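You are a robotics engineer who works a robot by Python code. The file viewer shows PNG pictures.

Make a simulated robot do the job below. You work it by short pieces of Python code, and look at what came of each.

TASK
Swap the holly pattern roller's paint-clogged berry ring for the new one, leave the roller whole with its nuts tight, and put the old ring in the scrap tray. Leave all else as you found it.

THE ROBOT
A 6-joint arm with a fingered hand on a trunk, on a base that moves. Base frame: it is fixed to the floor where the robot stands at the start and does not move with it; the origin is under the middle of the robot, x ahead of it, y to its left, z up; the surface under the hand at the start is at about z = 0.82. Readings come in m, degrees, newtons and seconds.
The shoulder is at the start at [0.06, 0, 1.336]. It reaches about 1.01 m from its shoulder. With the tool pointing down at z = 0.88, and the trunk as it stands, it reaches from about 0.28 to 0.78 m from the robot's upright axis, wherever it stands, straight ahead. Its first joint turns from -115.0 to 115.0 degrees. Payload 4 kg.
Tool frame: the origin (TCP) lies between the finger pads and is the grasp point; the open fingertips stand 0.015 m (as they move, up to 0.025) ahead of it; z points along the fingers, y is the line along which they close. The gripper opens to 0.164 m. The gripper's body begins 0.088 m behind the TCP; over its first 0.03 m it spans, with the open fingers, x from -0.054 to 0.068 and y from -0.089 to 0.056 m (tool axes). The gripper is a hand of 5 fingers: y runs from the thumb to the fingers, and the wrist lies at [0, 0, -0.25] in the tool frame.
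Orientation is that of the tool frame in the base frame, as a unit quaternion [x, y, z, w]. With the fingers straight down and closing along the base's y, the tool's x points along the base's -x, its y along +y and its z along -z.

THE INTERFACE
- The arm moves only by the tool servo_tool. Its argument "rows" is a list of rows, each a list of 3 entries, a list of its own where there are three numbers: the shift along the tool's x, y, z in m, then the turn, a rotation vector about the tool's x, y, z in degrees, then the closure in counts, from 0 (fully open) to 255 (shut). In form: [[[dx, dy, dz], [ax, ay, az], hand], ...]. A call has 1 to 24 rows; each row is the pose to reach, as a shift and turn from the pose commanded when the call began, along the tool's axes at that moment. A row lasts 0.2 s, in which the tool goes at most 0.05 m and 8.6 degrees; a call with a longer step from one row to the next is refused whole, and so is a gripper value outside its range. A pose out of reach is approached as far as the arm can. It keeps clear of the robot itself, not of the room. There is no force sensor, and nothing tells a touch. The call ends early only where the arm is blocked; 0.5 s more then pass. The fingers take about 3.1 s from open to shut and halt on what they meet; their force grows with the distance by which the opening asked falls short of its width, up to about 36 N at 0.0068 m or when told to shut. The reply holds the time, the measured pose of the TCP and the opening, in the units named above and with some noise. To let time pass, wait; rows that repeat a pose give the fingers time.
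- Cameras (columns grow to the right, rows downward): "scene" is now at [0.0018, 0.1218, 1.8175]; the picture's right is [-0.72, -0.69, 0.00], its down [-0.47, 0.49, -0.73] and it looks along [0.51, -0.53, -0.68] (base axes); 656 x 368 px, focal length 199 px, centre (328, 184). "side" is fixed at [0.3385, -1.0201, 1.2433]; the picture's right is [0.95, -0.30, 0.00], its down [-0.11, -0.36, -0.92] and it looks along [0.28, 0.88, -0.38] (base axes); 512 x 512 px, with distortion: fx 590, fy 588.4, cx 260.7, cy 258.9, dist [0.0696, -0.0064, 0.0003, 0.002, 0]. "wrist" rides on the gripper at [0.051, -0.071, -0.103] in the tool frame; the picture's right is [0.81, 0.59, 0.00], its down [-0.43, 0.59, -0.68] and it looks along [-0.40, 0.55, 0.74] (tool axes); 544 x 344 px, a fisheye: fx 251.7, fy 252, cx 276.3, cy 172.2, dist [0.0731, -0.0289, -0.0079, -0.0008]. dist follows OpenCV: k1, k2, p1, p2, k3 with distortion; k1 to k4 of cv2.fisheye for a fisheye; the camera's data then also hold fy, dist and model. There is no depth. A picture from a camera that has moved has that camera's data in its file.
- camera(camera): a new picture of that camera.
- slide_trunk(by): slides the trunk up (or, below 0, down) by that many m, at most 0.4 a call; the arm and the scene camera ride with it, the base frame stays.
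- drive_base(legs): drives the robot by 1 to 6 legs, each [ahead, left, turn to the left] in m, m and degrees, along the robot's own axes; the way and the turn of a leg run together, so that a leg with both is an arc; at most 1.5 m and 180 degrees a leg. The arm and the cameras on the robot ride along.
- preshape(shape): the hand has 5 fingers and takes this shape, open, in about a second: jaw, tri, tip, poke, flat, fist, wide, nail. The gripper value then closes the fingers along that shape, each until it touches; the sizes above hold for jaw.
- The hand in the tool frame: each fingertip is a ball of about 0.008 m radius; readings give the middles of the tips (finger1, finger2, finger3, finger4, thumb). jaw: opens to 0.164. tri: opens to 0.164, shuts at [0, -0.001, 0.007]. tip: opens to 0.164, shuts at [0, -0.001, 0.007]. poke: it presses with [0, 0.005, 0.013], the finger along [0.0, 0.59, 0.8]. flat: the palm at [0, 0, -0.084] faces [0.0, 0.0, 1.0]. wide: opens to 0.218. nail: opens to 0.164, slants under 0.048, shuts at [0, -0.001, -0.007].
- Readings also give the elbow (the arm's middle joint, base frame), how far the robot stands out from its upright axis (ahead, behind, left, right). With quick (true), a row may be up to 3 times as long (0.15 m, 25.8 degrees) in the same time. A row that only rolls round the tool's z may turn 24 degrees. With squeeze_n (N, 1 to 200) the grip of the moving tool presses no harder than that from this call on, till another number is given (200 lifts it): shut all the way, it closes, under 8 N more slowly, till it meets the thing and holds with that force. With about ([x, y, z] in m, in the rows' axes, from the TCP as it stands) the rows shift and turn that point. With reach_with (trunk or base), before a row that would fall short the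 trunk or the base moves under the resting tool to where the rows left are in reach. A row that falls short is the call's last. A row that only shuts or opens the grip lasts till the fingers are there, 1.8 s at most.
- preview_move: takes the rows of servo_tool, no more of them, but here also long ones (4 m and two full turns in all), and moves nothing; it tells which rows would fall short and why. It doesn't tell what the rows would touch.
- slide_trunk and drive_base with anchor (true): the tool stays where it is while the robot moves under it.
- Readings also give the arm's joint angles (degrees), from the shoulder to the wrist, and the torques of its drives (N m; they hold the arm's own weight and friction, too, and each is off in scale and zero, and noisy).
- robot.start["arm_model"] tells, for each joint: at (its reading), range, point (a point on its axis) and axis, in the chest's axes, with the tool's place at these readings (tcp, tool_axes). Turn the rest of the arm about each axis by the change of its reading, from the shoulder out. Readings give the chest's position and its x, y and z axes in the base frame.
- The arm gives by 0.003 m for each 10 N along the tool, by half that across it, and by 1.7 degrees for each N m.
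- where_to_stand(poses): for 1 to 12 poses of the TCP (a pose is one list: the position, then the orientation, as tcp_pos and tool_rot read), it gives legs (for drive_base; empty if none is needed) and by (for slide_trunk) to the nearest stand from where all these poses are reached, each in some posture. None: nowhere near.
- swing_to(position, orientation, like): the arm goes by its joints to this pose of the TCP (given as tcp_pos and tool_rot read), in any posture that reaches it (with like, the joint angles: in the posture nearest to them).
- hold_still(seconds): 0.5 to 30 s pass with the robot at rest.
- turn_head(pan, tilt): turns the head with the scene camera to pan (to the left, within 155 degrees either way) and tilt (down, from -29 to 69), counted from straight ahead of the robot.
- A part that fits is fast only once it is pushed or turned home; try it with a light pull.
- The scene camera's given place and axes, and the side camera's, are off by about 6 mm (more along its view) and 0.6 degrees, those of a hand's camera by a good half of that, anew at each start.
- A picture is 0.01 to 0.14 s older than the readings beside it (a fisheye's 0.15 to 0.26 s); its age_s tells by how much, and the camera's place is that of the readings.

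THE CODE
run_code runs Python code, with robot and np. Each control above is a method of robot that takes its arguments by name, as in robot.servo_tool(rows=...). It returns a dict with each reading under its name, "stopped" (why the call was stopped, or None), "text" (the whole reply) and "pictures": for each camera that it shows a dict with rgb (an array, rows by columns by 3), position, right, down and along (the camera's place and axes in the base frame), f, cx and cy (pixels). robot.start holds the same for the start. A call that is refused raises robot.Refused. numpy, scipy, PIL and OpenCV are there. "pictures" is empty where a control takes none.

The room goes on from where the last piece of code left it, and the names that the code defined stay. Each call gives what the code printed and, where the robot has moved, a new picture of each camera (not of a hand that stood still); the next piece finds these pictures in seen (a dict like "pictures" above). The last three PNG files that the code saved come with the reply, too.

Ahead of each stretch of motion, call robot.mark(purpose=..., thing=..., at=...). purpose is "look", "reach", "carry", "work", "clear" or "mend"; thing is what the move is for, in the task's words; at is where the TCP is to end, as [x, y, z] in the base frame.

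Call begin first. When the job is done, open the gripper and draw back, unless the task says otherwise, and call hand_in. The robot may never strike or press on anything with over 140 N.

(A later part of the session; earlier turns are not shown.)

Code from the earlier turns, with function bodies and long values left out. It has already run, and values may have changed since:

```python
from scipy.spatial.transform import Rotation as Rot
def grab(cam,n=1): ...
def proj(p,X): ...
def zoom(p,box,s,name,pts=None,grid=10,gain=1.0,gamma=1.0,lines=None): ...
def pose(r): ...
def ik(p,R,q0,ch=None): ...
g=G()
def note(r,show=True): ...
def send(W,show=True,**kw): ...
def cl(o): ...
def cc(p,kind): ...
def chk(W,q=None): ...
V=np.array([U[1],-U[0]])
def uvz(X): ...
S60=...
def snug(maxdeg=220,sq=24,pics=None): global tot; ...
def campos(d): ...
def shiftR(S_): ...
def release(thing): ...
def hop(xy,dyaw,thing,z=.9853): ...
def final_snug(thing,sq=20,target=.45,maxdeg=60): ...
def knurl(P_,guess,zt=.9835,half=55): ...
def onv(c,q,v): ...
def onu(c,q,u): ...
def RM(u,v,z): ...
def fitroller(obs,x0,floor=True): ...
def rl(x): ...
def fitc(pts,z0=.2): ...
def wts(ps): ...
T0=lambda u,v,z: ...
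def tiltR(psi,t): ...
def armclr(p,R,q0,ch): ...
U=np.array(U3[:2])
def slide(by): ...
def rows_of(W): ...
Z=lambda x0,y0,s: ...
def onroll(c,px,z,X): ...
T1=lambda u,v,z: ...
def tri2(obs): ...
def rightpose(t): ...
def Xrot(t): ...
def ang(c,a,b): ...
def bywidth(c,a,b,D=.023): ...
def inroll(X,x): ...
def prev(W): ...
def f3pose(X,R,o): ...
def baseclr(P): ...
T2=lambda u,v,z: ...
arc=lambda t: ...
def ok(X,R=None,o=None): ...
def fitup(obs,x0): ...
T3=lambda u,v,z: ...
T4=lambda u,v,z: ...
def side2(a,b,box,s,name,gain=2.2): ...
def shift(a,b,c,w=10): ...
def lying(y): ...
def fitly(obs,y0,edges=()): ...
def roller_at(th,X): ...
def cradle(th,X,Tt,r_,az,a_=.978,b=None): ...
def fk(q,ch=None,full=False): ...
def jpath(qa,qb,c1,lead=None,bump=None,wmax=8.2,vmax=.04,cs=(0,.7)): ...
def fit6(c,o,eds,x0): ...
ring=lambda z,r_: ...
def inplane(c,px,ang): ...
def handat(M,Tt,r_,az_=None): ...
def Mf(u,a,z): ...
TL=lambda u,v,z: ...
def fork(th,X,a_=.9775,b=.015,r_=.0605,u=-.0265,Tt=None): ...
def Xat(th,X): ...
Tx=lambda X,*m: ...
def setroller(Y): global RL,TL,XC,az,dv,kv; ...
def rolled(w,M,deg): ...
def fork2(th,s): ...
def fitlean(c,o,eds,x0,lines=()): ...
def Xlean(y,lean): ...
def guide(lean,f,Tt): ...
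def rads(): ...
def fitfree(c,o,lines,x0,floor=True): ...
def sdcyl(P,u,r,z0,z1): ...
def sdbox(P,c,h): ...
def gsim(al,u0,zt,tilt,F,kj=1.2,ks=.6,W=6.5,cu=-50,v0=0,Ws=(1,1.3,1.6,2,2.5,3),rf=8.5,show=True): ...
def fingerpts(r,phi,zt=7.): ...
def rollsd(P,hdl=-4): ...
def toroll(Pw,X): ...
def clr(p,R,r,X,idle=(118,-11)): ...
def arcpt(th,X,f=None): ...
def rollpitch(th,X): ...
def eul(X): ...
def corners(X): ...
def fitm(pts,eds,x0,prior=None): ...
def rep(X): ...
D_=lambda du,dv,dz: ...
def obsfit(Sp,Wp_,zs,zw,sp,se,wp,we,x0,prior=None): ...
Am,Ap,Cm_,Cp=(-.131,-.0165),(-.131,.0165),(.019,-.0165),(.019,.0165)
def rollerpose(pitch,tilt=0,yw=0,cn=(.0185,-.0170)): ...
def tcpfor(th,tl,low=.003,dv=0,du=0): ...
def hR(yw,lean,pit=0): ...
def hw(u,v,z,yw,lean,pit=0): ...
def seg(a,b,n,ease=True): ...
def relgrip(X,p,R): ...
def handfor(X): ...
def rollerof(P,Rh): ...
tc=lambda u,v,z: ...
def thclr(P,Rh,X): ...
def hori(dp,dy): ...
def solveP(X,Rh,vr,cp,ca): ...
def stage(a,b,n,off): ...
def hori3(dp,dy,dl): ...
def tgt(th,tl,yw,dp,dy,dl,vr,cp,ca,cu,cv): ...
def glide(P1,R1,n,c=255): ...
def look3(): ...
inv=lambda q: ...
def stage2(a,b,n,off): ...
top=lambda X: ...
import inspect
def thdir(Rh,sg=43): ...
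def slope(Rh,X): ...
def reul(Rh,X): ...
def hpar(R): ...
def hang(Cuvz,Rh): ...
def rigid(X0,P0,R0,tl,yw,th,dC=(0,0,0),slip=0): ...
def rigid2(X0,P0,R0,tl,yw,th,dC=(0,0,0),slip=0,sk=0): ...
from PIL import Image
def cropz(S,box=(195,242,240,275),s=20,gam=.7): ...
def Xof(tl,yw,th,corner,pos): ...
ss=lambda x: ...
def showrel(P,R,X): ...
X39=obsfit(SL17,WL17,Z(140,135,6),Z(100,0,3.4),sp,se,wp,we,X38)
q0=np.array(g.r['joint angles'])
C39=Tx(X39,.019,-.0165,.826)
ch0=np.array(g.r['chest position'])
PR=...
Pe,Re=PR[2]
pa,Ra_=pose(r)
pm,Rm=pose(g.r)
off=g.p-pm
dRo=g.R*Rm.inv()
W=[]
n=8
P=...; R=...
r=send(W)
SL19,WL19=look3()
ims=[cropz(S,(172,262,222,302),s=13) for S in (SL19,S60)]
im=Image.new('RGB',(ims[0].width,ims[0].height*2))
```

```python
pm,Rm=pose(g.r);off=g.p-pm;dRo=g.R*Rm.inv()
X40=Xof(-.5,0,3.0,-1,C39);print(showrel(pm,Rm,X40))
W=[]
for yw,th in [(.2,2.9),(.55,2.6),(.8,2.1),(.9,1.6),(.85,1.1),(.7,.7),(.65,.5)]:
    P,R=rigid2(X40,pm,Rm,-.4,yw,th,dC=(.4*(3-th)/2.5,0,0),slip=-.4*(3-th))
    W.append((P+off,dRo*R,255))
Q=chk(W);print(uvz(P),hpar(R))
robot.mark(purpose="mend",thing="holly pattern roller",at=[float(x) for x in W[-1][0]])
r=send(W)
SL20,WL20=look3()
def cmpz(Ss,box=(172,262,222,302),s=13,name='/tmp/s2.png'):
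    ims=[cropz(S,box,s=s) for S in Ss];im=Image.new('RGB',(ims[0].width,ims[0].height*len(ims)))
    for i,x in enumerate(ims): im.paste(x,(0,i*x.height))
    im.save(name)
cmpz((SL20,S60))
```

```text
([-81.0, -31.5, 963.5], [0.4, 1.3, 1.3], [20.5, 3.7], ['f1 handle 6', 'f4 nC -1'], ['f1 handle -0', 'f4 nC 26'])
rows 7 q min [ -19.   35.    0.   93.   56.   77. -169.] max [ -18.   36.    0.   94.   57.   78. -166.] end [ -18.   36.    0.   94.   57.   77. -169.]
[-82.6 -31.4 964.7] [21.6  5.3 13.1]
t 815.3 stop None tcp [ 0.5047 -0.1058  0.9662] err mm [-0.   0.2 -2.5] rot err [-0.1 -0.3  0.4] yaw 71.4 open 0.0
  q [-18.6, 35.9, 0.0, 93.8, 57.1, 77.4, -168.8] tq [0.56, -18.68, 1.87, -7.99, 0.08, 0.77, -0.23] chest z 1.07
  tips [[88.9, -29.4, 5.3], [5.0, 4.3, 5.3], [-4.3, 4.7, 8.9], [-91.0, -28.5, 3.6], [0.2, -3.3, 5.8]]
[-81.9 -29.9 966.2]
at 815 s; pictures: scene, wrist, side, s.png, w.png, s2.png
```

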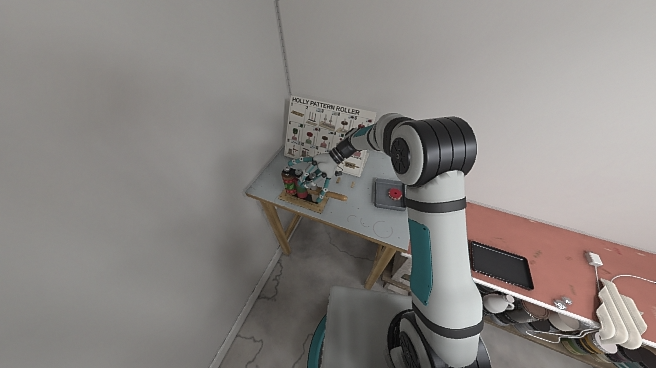

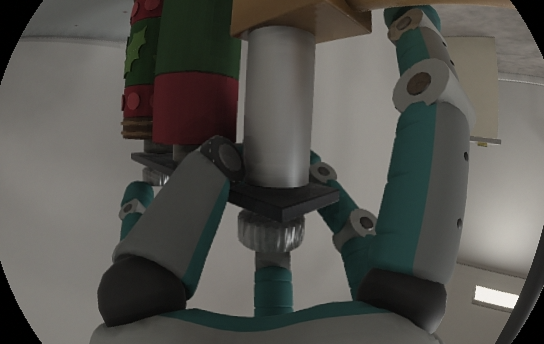

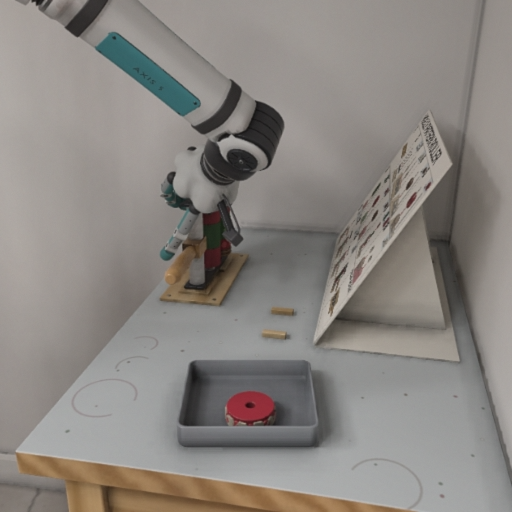

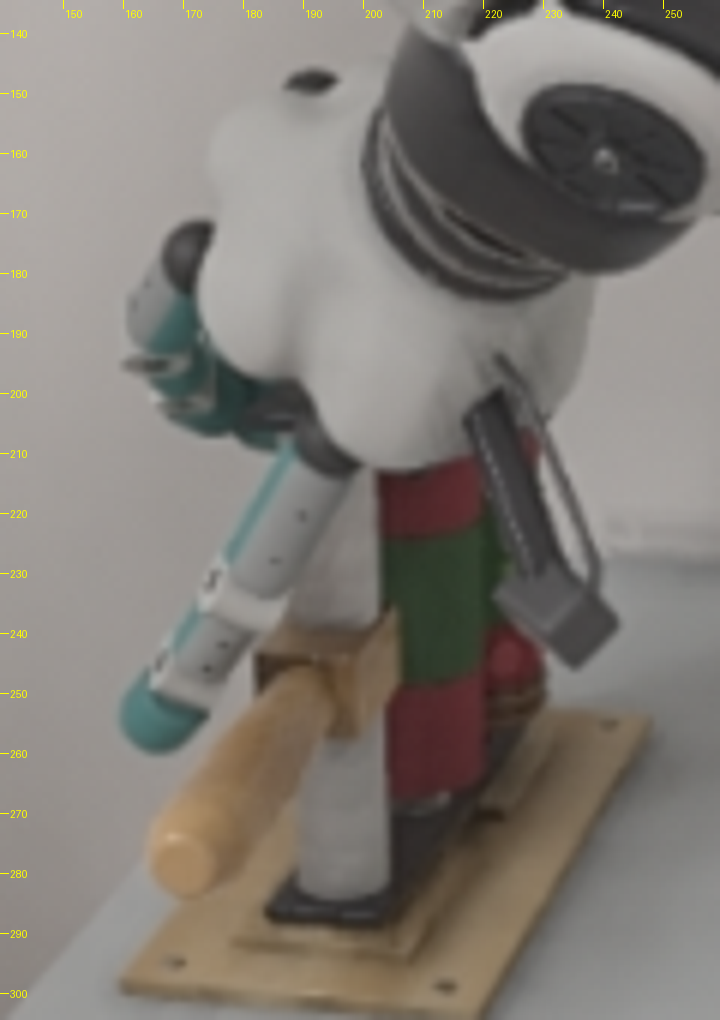

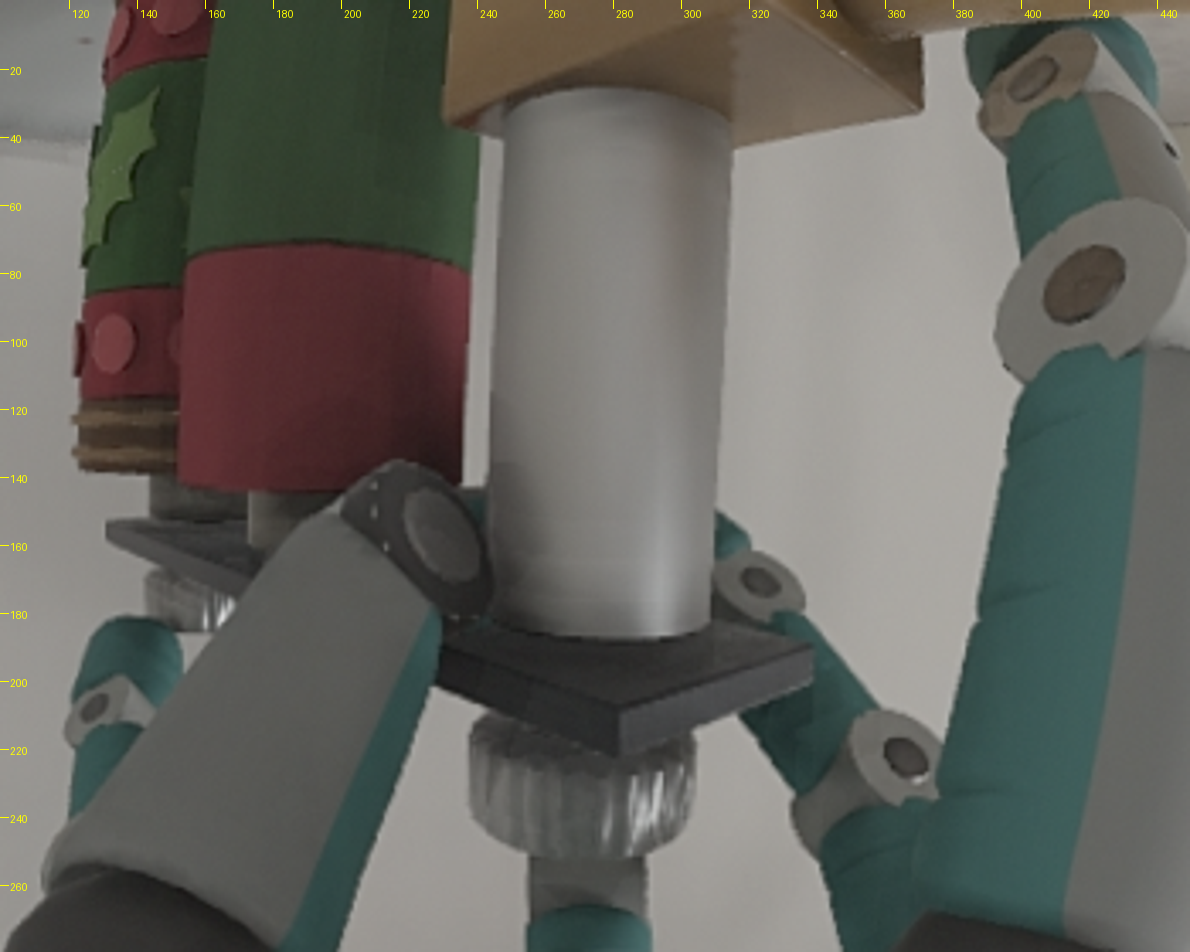

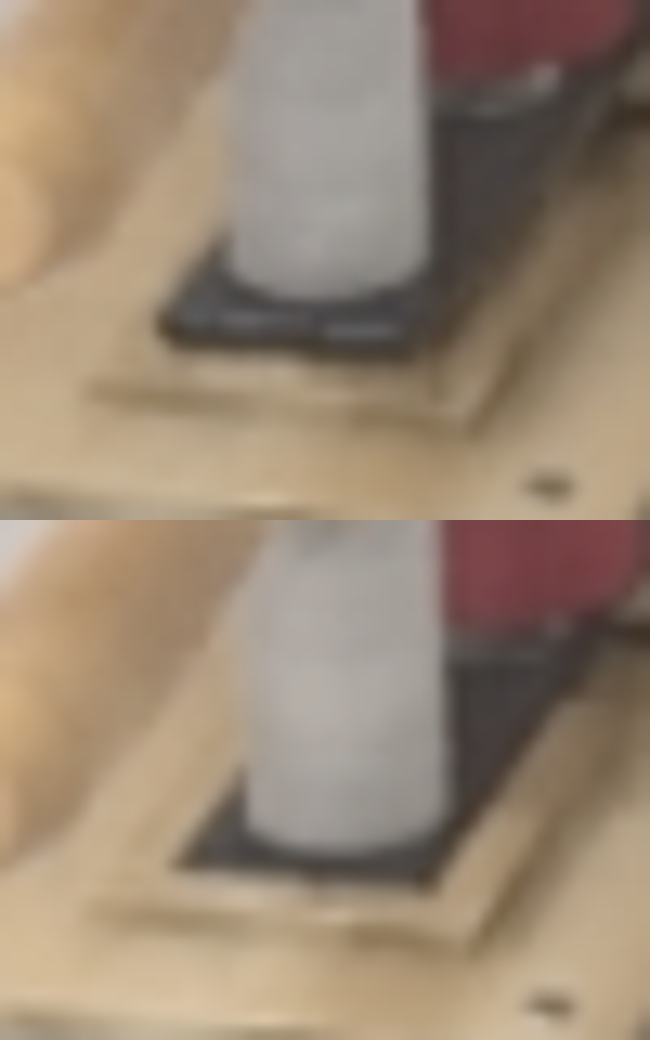

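```python
zs_=Z(140,135,6)
iv=lambda x,y:((172+x/13-140)*6,(262+y/13-135)*6)
sp=[(Am+(.826,),iv(160,345)),(Ap+(.826,),iv(412,359))]
se=[(-.112,(296,780)),(-.112,(297,860)),(-.112,(386,780)),(-.112,(388,860)),(-.052,(484,690)),(-.052,(486,760)),(0,(546,690))]
wp=[(Am+(.964,),(813,646)),(Am+(.968,),(812,682)),(Ap+(.964,),(622,711)),(Ap+(.968,),(620,758)),(Cp+(.964,),(106,521))]
we=[(-.112,(503,150)),(-.112,(490,570)),(-.112,(731,200)),(-.112,(714,570)),(-.052,(205,50)),(-.052,(180,450)),(-.052,(479,160)),(-.052,(462,440)),(0,(100,100)),(0,(80,380))]
X41=obsfit(SL20,WL20,zs_,Z(100,0,3.4),sp,se,wp,we,X40)
pm,Rm=pose(g.r);print(showrel(pm,Rm,X41))
S20b=grab('side',10)
cmpz((S20b,S60),(172,240,240,300),s=11)
Sc=grab('scene',6);zoom(Sc,(270,160,355,222),13,'/tmp/s.png',grid=10,gamma=.8)
```

```text
[-0.1 -1.1 -0.   0.8  0.3  0.4 -0.   0.2  0.1 -0.2 -0.  -0.4 -0.1 -0.5  0.   0.7 -0.2 -0.3 -0.2 -0.1 -0.4  0.4 -0.4 -0.3  0.4  1.   0.4 -0.2 -0.2
  0.4 -0.1]
yaw,pitch,roll [-0.7  1.5 -0.1]  edge-first (XZY) [-0.1 -0.7  1.5]
corners C-,C+,A-,A+ [[16.0, -15.1, 828.6], [15.6, 17.9, 828.6], [-134.0, -17.0, 832.6], [-134.4, 16.0, 832.6]]
tcp uvz [-81.9 -29.9 966.2] in roller [-82.7 -29.9 960.9] tips [[-144.0, -37.0, 890.0], [-84.0, -38.0, 958.0], [-75.0, -37.0, 962.0], [-5.0, 16.0, 991.0], [-79.0, -31.0, 956.0]]
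([-82.7, -29.9, 960.9], [2.5, 1.5, 1.8], [18.8, 2.9], ['f1 handle 1', 'f4 nC -4'], ['f1 handle -6', 'f4 nC 23'])
at 815 s; pictures: s2.png, s.png
```

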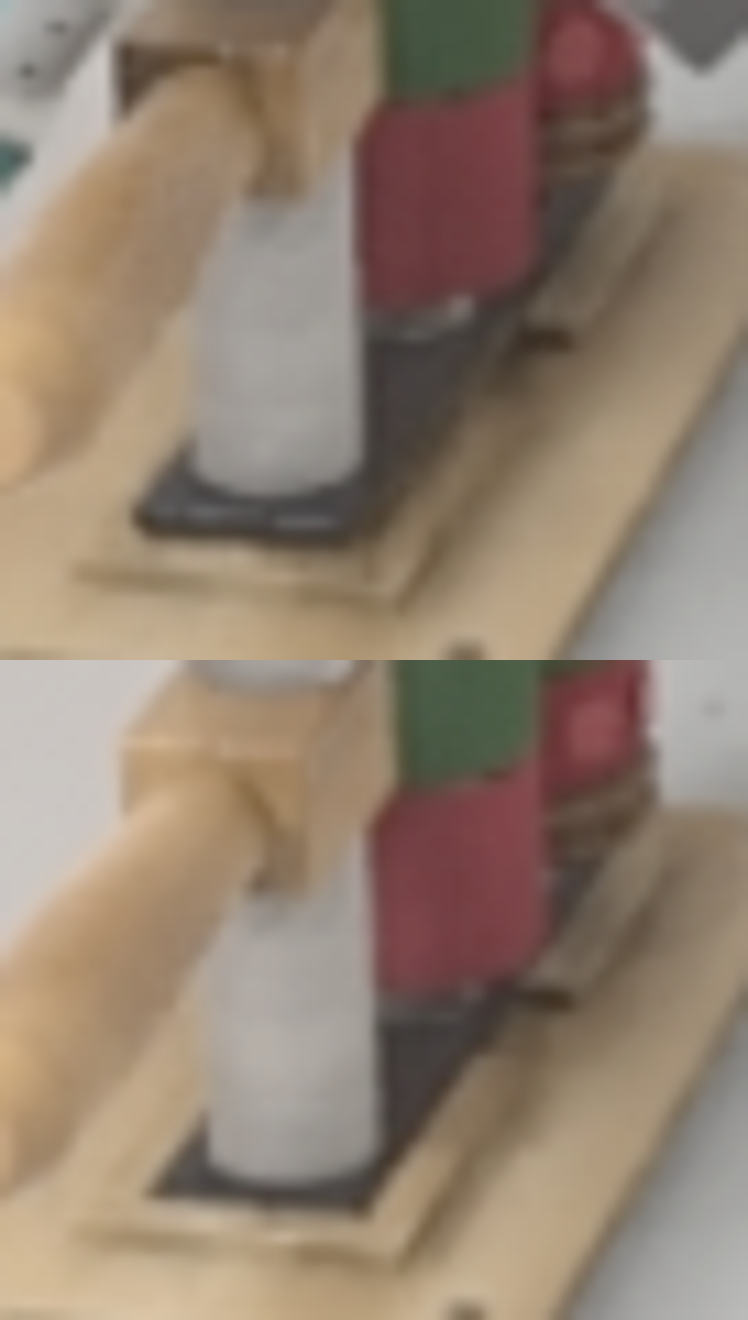

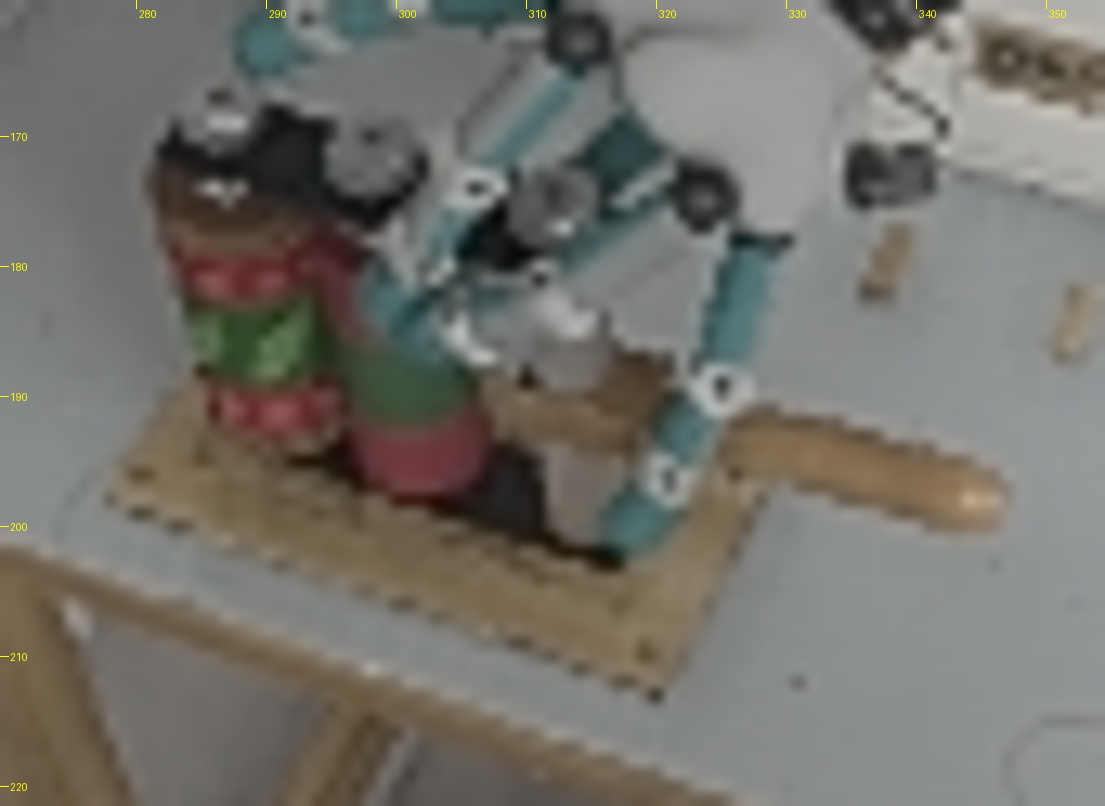

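```python
P0=g.p.copy();R0=g.R;W=[]
for d,dyaw in [((1,0,1.5),0),((2.5,.2,3.3),0),((4,.6,4.8),.2),((4.6,1.4,5.2),.6),((4.6,2.2,5.2),.9),((4.6,2.4,5.2),1.0)]:
    W.append((P0+D_(*d),Rot.from_euler('z',dyaw,degrees=True)*R0,255))
Q=chk(W)
robot.mark(purpose="mend",thing="holly pattern roller",at=[float(x) for x in W[-1][0]])
r=send(W)
SL21,WL21=look3();cmpz((SL21,S60))
```

```text
rows 6 q min [ -19.   36.    0.   92.   57.   77. -168.] max [ -19.   36.    0.   94.   57.   79. -168.] end [ -19.   36.    0.   92.   57.   79. -168.]
t 816.6 stop None tcp [ 0.5069 -0.1036  0.9694] err mm [-2.2 -0.4 -4.5] rot err [0.4 0.3 0.1] yaw 72.4 open 0.0
  q [-18.9, 36.7, 0.0, 92.2, 57.0, 78.7, -168.0] tq [1.09, -23.67, 1.7, -11.51, 1.65, 1.19, -0.41] chest z 1.0699
  tips [[88.9, -29.4, 5.3], [5.0, 4.3, 5.3], [-4.3, 4.7, 8.9], [-89.0, -29.2, 4.4], [-0.6, -3.0, 6.1]]
[-78.9 -29.1 969.4]
at 817 s; pictures: scene, wrist, side, s.png, w.png, s2.png
```

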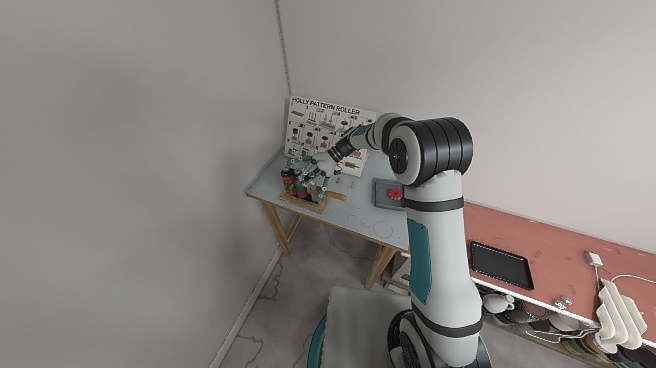

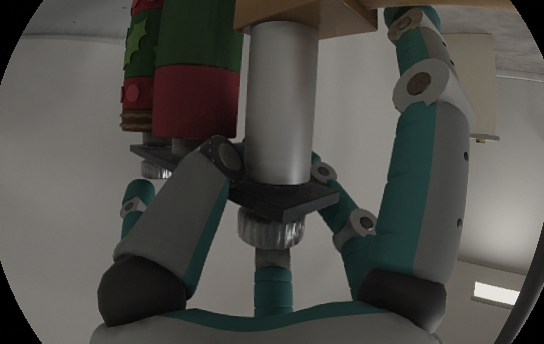

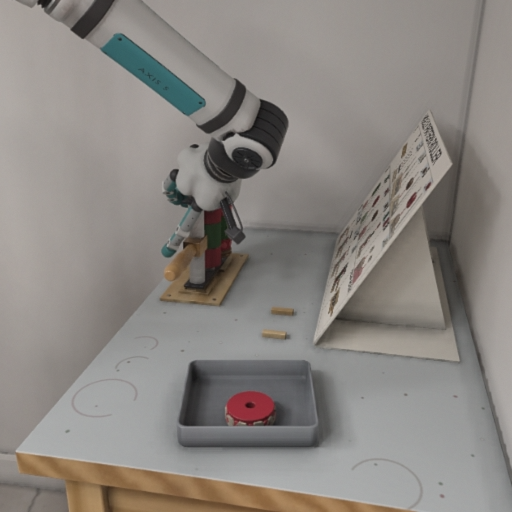

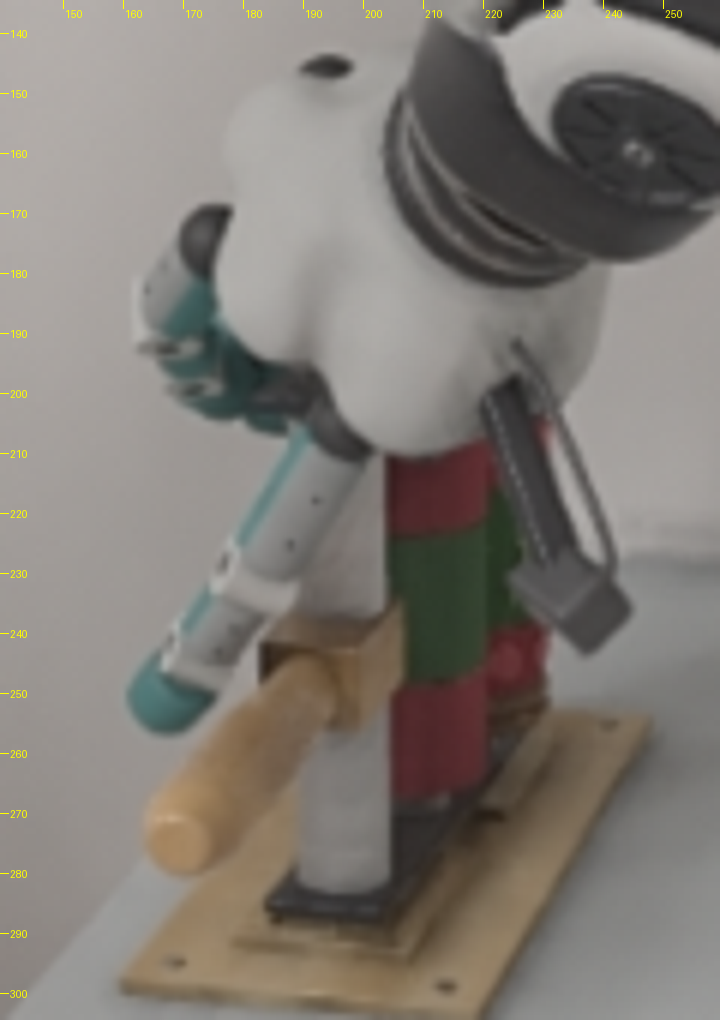

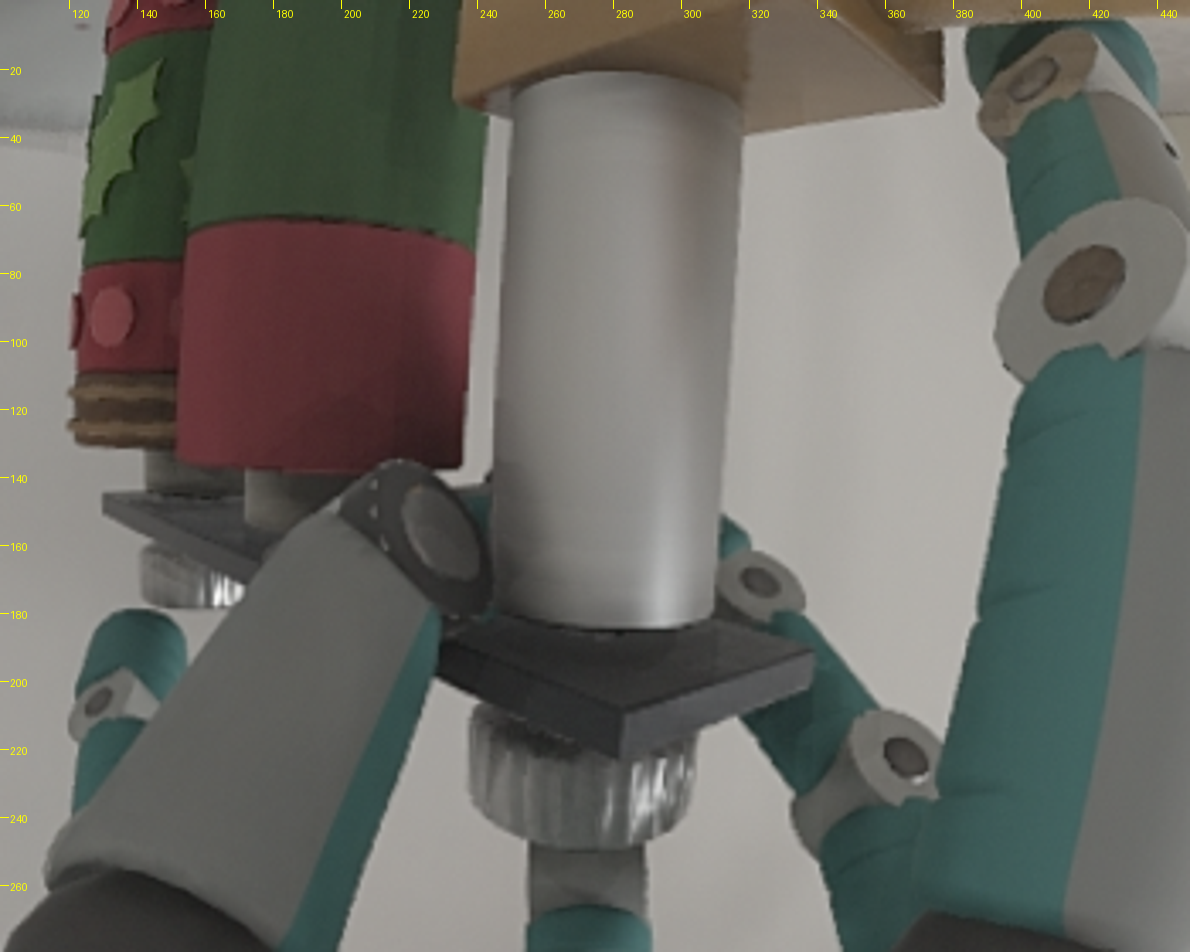

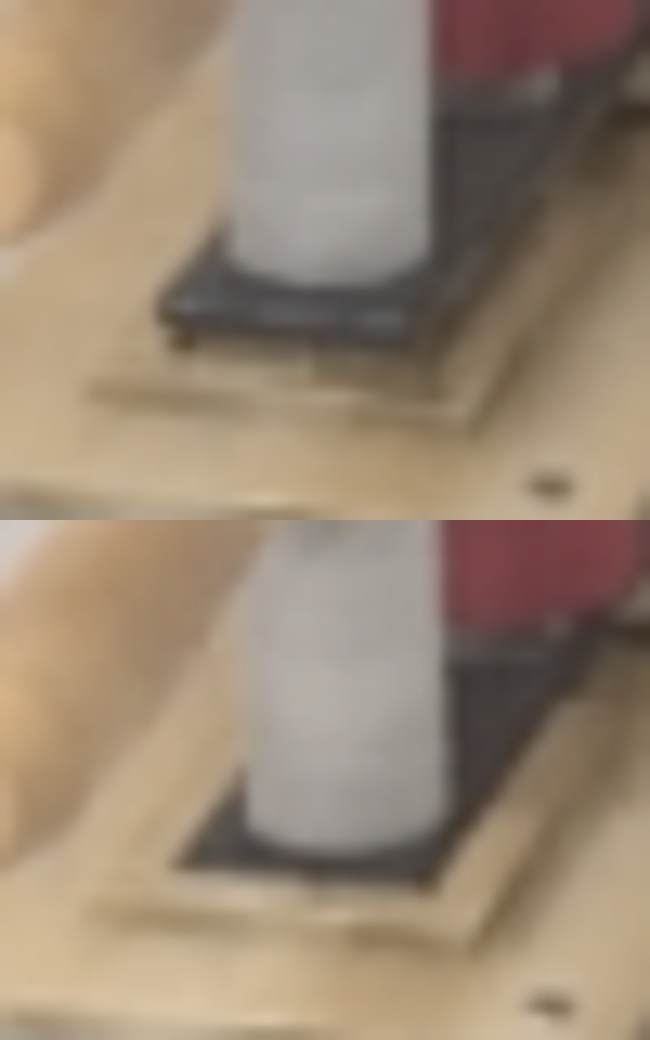

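```python
P0=g.p.copy();R0=g.R;W=[]
for f in (.3,.7,1,1):
    W.append((P0+D_(0,2.0*f,.3*f),Rot.from_euler('z',.7*f,degrees=True)*Rot.from_rotvec(np.r_[U[:2],0]*np.radians(-.6*f))*R0,255))
Q=chk(W)
robot.mark(purpose="mend",thing="holly pattern roller",at=[float(x) for x in W[-1][0]])
r=send(W)
SL22,WL22=look3();cmpz((SL22,S60))
```

```text
rows 4 q min [ -19.   36.    0.   92.   56.   79. -168.] max [ -19.   36.    0.   92.   56.   79. -168.] end [ -19.   36.    0.   92.   56.   79. -168.]
t 817.5 stop None tcp [ 0.509  -0.1036  0.969 ] err mm [-1.8  0.6 -5.2] rot err [0.5 0.6 0.4] yaw 73.3 open 0.0
  q [-18.9, 37.2, 0.0, 91.1, 56.2, 79.4, -168.0] tq [1.04, -24.79, 1.29, -12.55, 1.99, 1.22, -0.45] chest z 1.0699
  tips [[88.9, -29.4, 5.3], [5.0, 4.3, 5.3], [-4.3, 4.7, 8.9], [-89.0, -29.2, 4.4], [0.0, -3.4, 6.0]]
[-77.9 -27.2 969. ]
at 818 s; pictures: scene, wrist, side, s.png, w.png, s2.png
```

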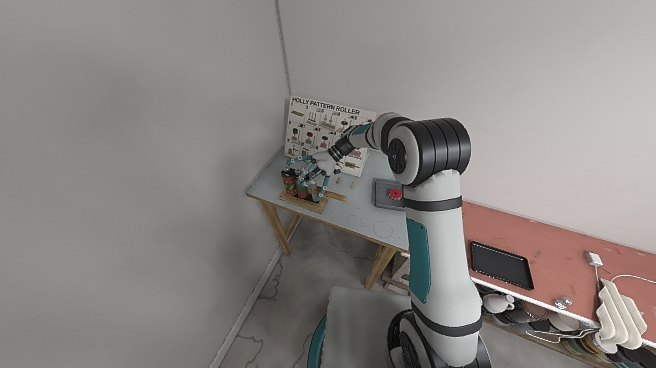

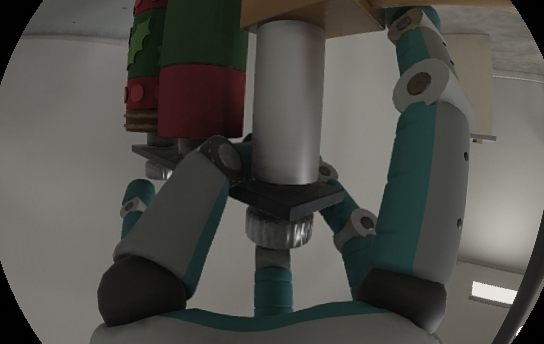

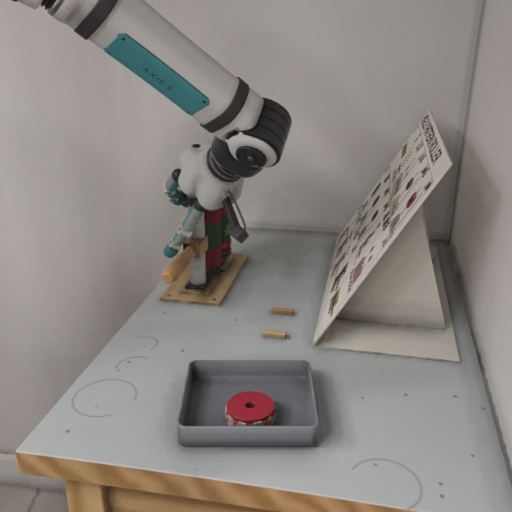

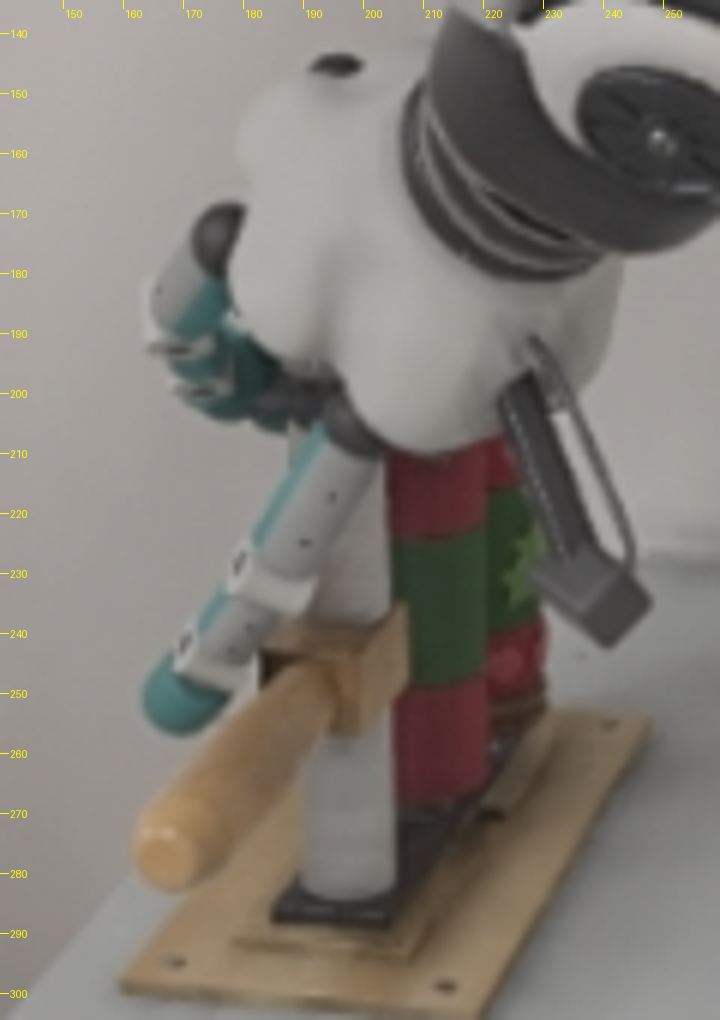

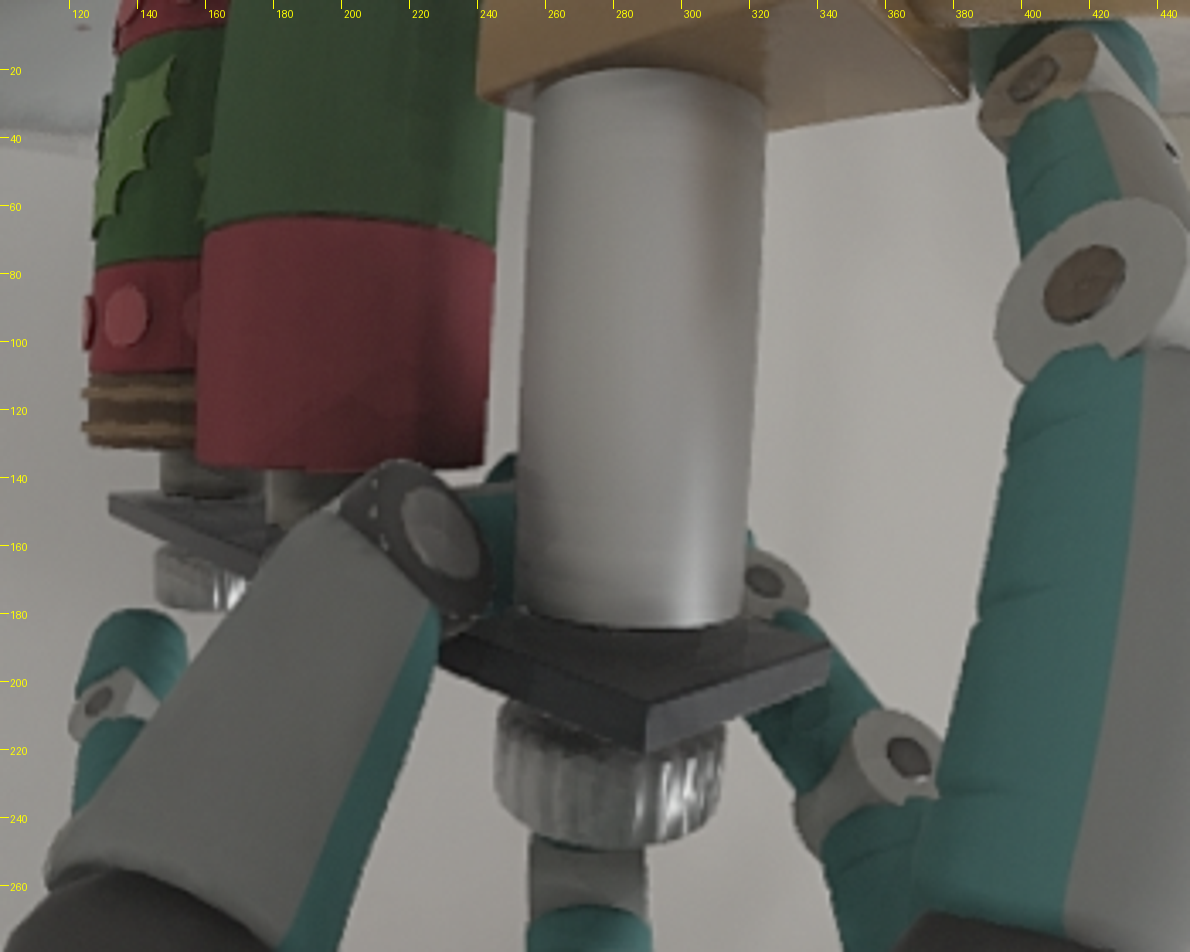

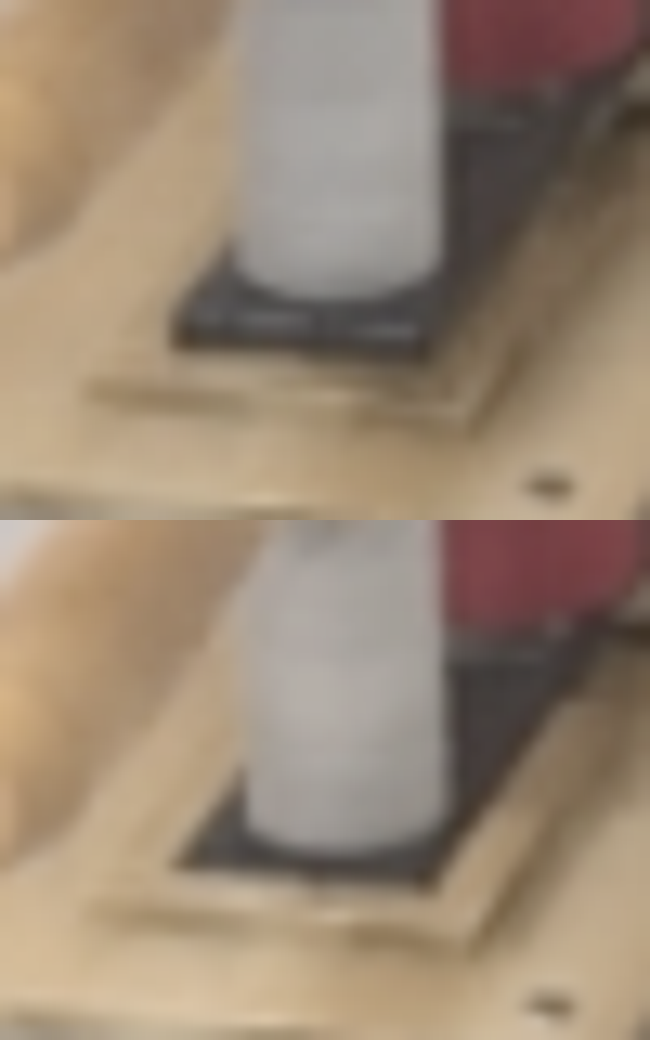

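```python
P0=g.p.copy();R0=g.R;W=[]
for d,dp_ in [((-.7,-.3,-1.5),.2),((-1.7,-.7,-3.2),.5),((-2.8,-1,-4.8),.9),((-3.6,-1.1,-6),1.2),((-3.9,-1.1,-6.4),1.3)]:
    W.append((P0+D_(*d),Rot.from_rotvec(np.r_[V[:2],0]*np.radians(dp_))*R0,255))
Q=chk(W)
robot.mark(purpose="mend",thing="holly pattern roller",at=[float(x) for x in W[-1][0]])
r=send(W)
SL23,WL23=look3();cmpz((SL23,S60))
```

```text
rows 5 q min [ -19.   37.    0.   92.   56.   79. -170.] max [ -18.   37.    0.   93.   57.   79. -168.] end [ -18.   37.    0.   93.   57.   79. -170.]
t 818.8 stop None tcp [ 0.506  -0.1054  0.9645] err mm [-1.9  1.6 -3.3] rot err [-0.2  0.2  0.3] yaw 73.9 open 0.0
  q [-18.5, 37.1, 0.0, 92.4, 56.8, 78.6, -170.2] tq [1.67, -20.93, 1.84, -9.27, 0.35, 0.86, -0.33] chest z 1.07
  tips [[88.9, -29.4, 5.3], [5.0, 4.3, 5.3], [-4.3, 4.7, 8.9], [-89.0, -29.2, 4.4], [0.0, -3.4, 6.0]]
[-80.9 -28.9 964.5]
at 819 s; pictures: scene, wrist, side, s.png, w.png, s2.png
```

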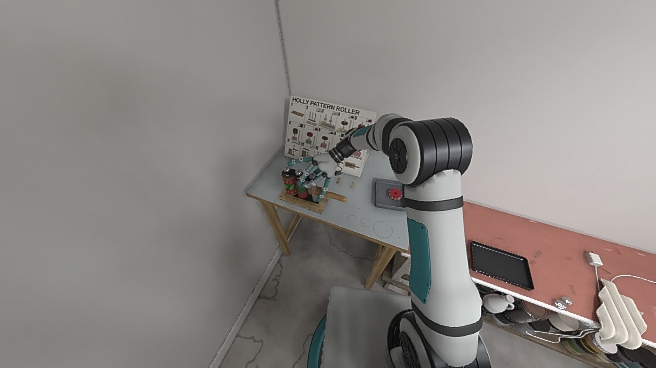

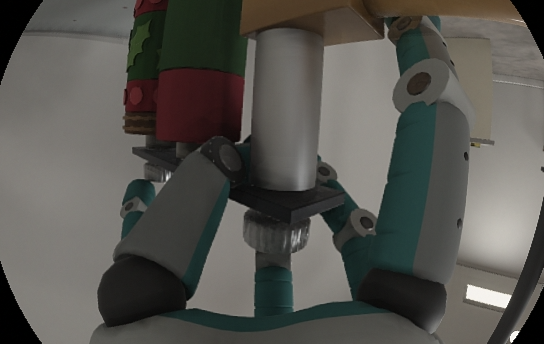

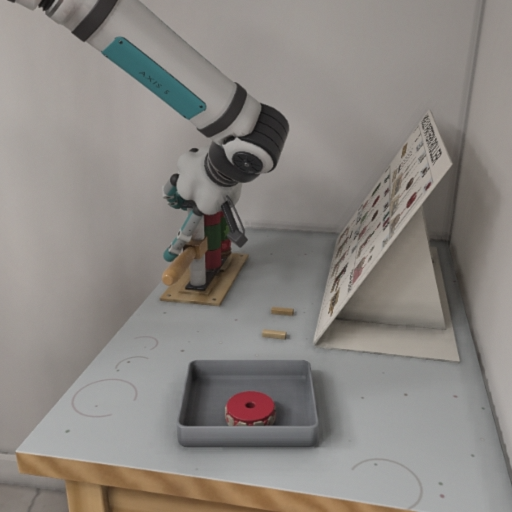

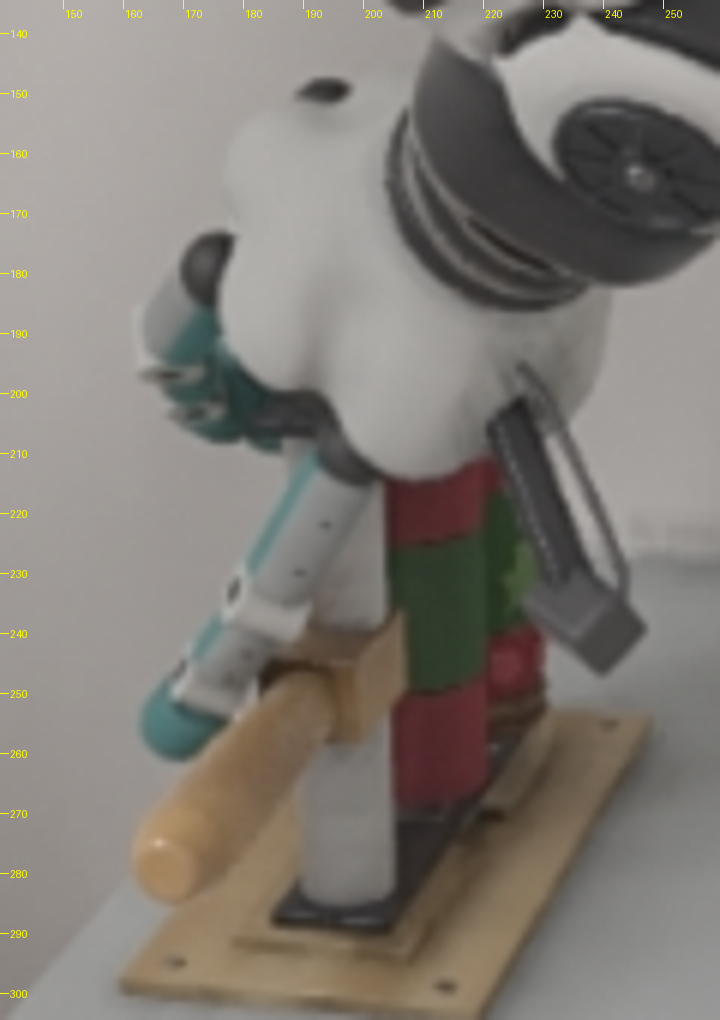

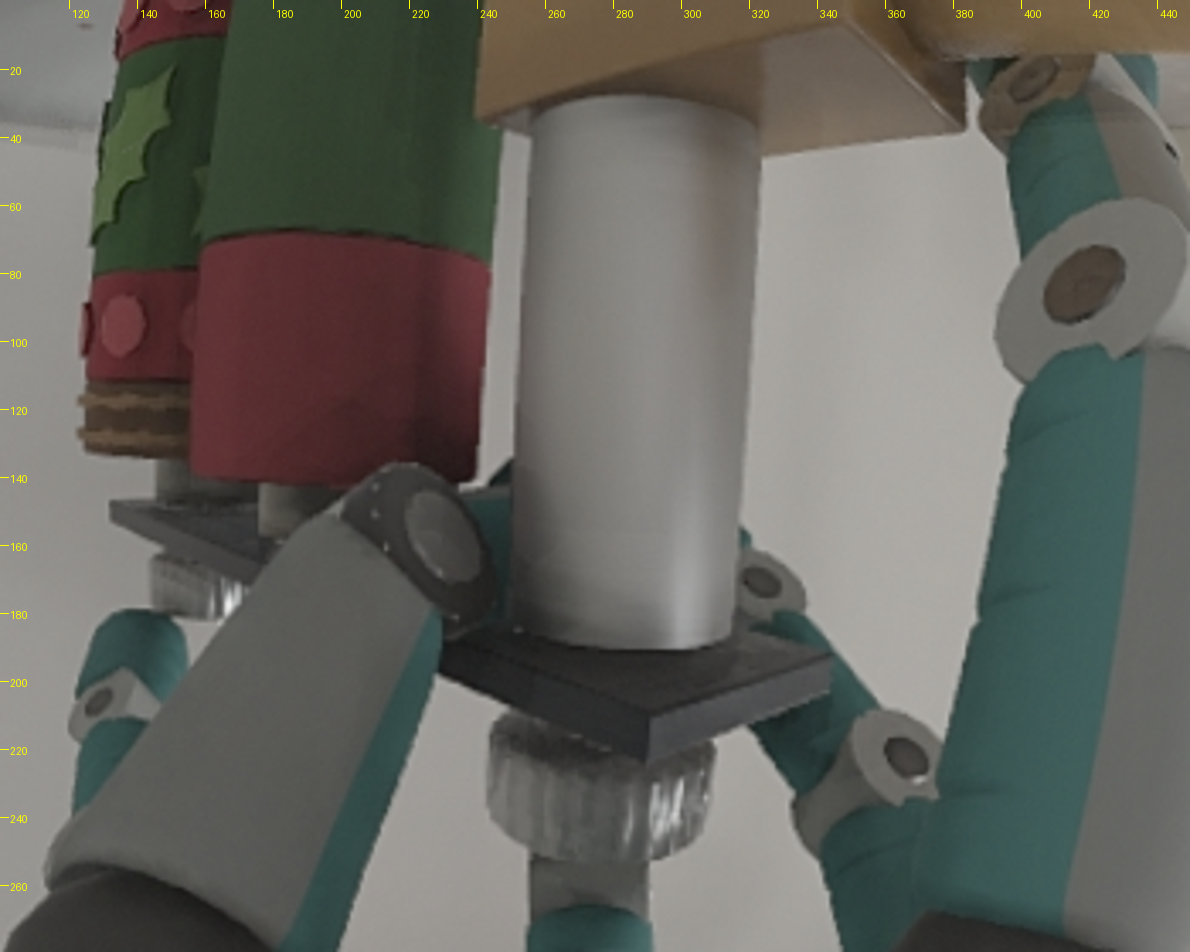

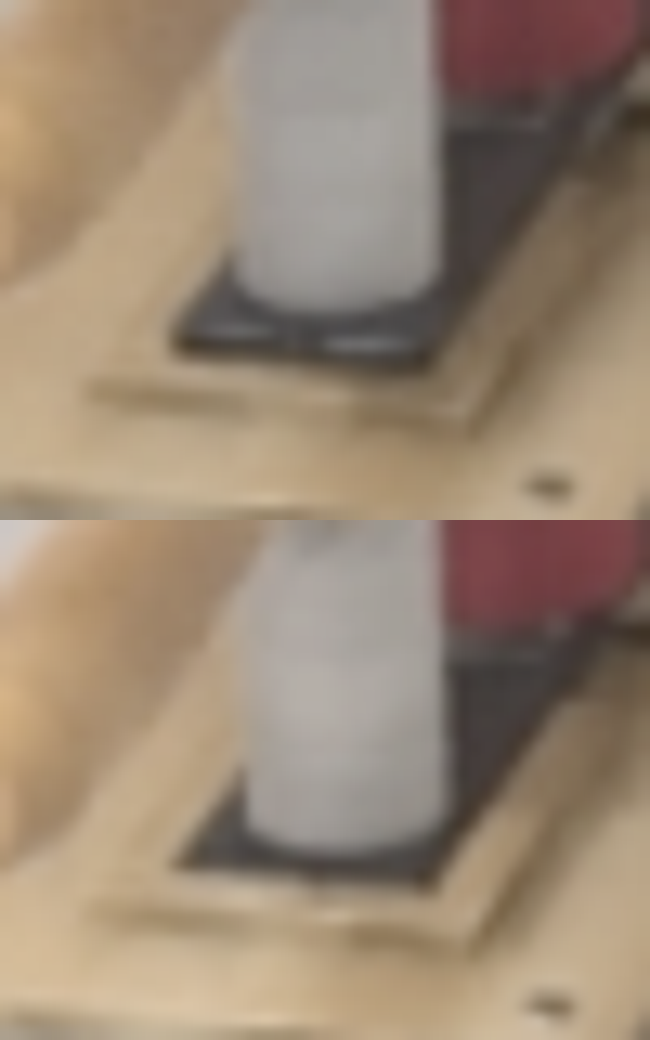

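```python
sp=[(Am+(.826,),iv(173,356)),(Ap+(.826,),iv(428,371))]
se=[(-.112,(300,790)),(-.112,(302,870)),(-.112,(392,790)),(-.112,(394,870)),(-.052,(485,500)),(-.052,(488,760)),(0,(546,690))]
wp=[(Am+(.964,),(832,655)),(Am+(.968,),(830,692)),(Ap+(.964,),(651,716)),(Ap+(.968,),(649,765)),(Cp+(.964,),(110,502))]
we=[(-.112,(530,150)),(-.112,(514,580)),(-.112,(760,200)),(-.112,(738,580)),(-.052,(220,50)),(-.052,(192,440)),(-.052,(499,160)),(-.052,(479,440)),(0,(108,100)),(0,(86,380))]
X42=obsfit(SL23,WL23,zs_,Z(100,0,3.4),sp,se,wp,we,X41)
pm,Rm=pose(g.r);print(showrel(pm,Rm,X42),hpar(Rm))
cS=cc(SL23,'side')
for h in (-4,-2,0,2):
    a=np.radians(h);print(h,np.round(proj(cS,Tx(X42,-.112-.141*np.cos(a),.141*np.sin(a),.898)),1))
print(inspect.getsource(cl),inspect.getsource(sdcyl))
for r_ in (5,12,20,30,40,50,60):
    print(r_,np.round(toroll(pm+Rm.apply(fingerpts(r_,270)[[0,9,19]]/1000),X42)).tolist(),clr(pm,Rm,r_,X42))
```

```text
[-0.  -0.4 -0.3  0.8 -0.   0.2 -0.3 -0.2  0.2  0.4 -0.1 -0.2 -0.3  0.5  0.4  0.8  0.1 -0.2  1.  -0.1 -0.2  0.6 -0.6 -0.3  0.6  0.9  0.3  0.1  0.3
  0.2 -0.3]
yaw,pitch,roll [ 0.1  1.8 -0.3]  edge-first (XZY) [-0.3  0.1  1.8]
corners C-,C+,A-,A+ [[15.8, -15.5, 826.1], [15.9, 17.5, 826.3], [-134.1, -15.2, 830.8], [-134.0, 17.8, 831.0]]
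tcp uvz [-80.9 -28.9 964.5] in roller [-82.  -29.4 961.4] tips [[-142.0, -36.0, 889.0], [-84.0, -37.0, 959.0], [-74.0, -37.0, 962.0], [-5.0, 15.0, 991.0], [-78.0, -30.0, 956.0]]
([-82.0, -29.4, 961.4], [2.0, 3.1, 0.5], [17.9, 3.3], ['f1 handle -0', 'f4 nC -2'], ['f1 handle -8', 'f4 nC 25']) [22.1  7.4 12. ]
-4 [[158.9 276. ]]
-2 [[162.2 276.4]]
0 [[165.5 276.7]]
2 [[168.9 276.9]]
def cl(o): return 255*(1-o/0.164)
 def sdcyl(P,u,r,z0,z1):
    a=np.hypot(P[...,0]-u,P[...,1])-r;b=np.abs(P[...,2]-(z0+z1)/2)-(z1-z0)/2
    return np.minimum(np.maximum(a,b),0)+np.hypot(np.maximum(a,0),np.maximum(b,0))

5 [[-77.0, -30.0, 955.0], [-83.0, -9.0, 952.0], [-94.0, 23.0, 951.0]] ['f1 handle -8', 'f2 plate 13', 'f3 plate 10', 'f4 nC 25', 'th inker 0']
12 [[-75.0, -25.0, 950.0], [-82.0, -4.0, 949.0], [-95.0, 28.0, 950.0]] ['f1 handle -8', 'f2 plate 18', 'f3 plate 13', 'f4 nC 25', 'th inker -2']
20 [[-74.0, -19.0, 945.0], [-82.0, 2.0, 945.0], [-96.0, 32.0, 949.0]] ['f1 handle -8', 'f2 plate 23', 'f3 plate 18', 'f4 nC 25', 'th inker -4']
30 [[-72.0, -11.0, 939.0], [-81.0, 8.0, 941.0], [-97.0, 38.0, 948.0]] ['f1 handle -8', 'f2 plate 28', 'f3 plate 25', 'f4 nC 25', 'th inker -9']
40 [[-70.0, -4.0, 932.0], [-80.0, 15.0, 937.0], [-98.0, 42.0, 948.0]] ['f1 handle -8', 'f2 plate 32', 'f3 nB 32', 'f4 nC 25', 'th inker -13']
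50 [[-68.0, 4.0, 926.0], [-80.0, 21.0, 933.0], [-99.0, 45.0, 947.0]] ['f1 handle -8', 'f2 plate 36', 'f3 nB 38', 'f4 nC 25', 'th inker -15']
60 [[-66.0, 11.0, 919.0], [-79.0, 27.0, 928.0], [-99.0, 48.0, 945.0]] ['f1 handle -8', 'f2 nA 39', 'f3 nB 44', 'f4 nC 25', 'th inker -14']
at 819 s; pictures: none, as the robot has not moved
```

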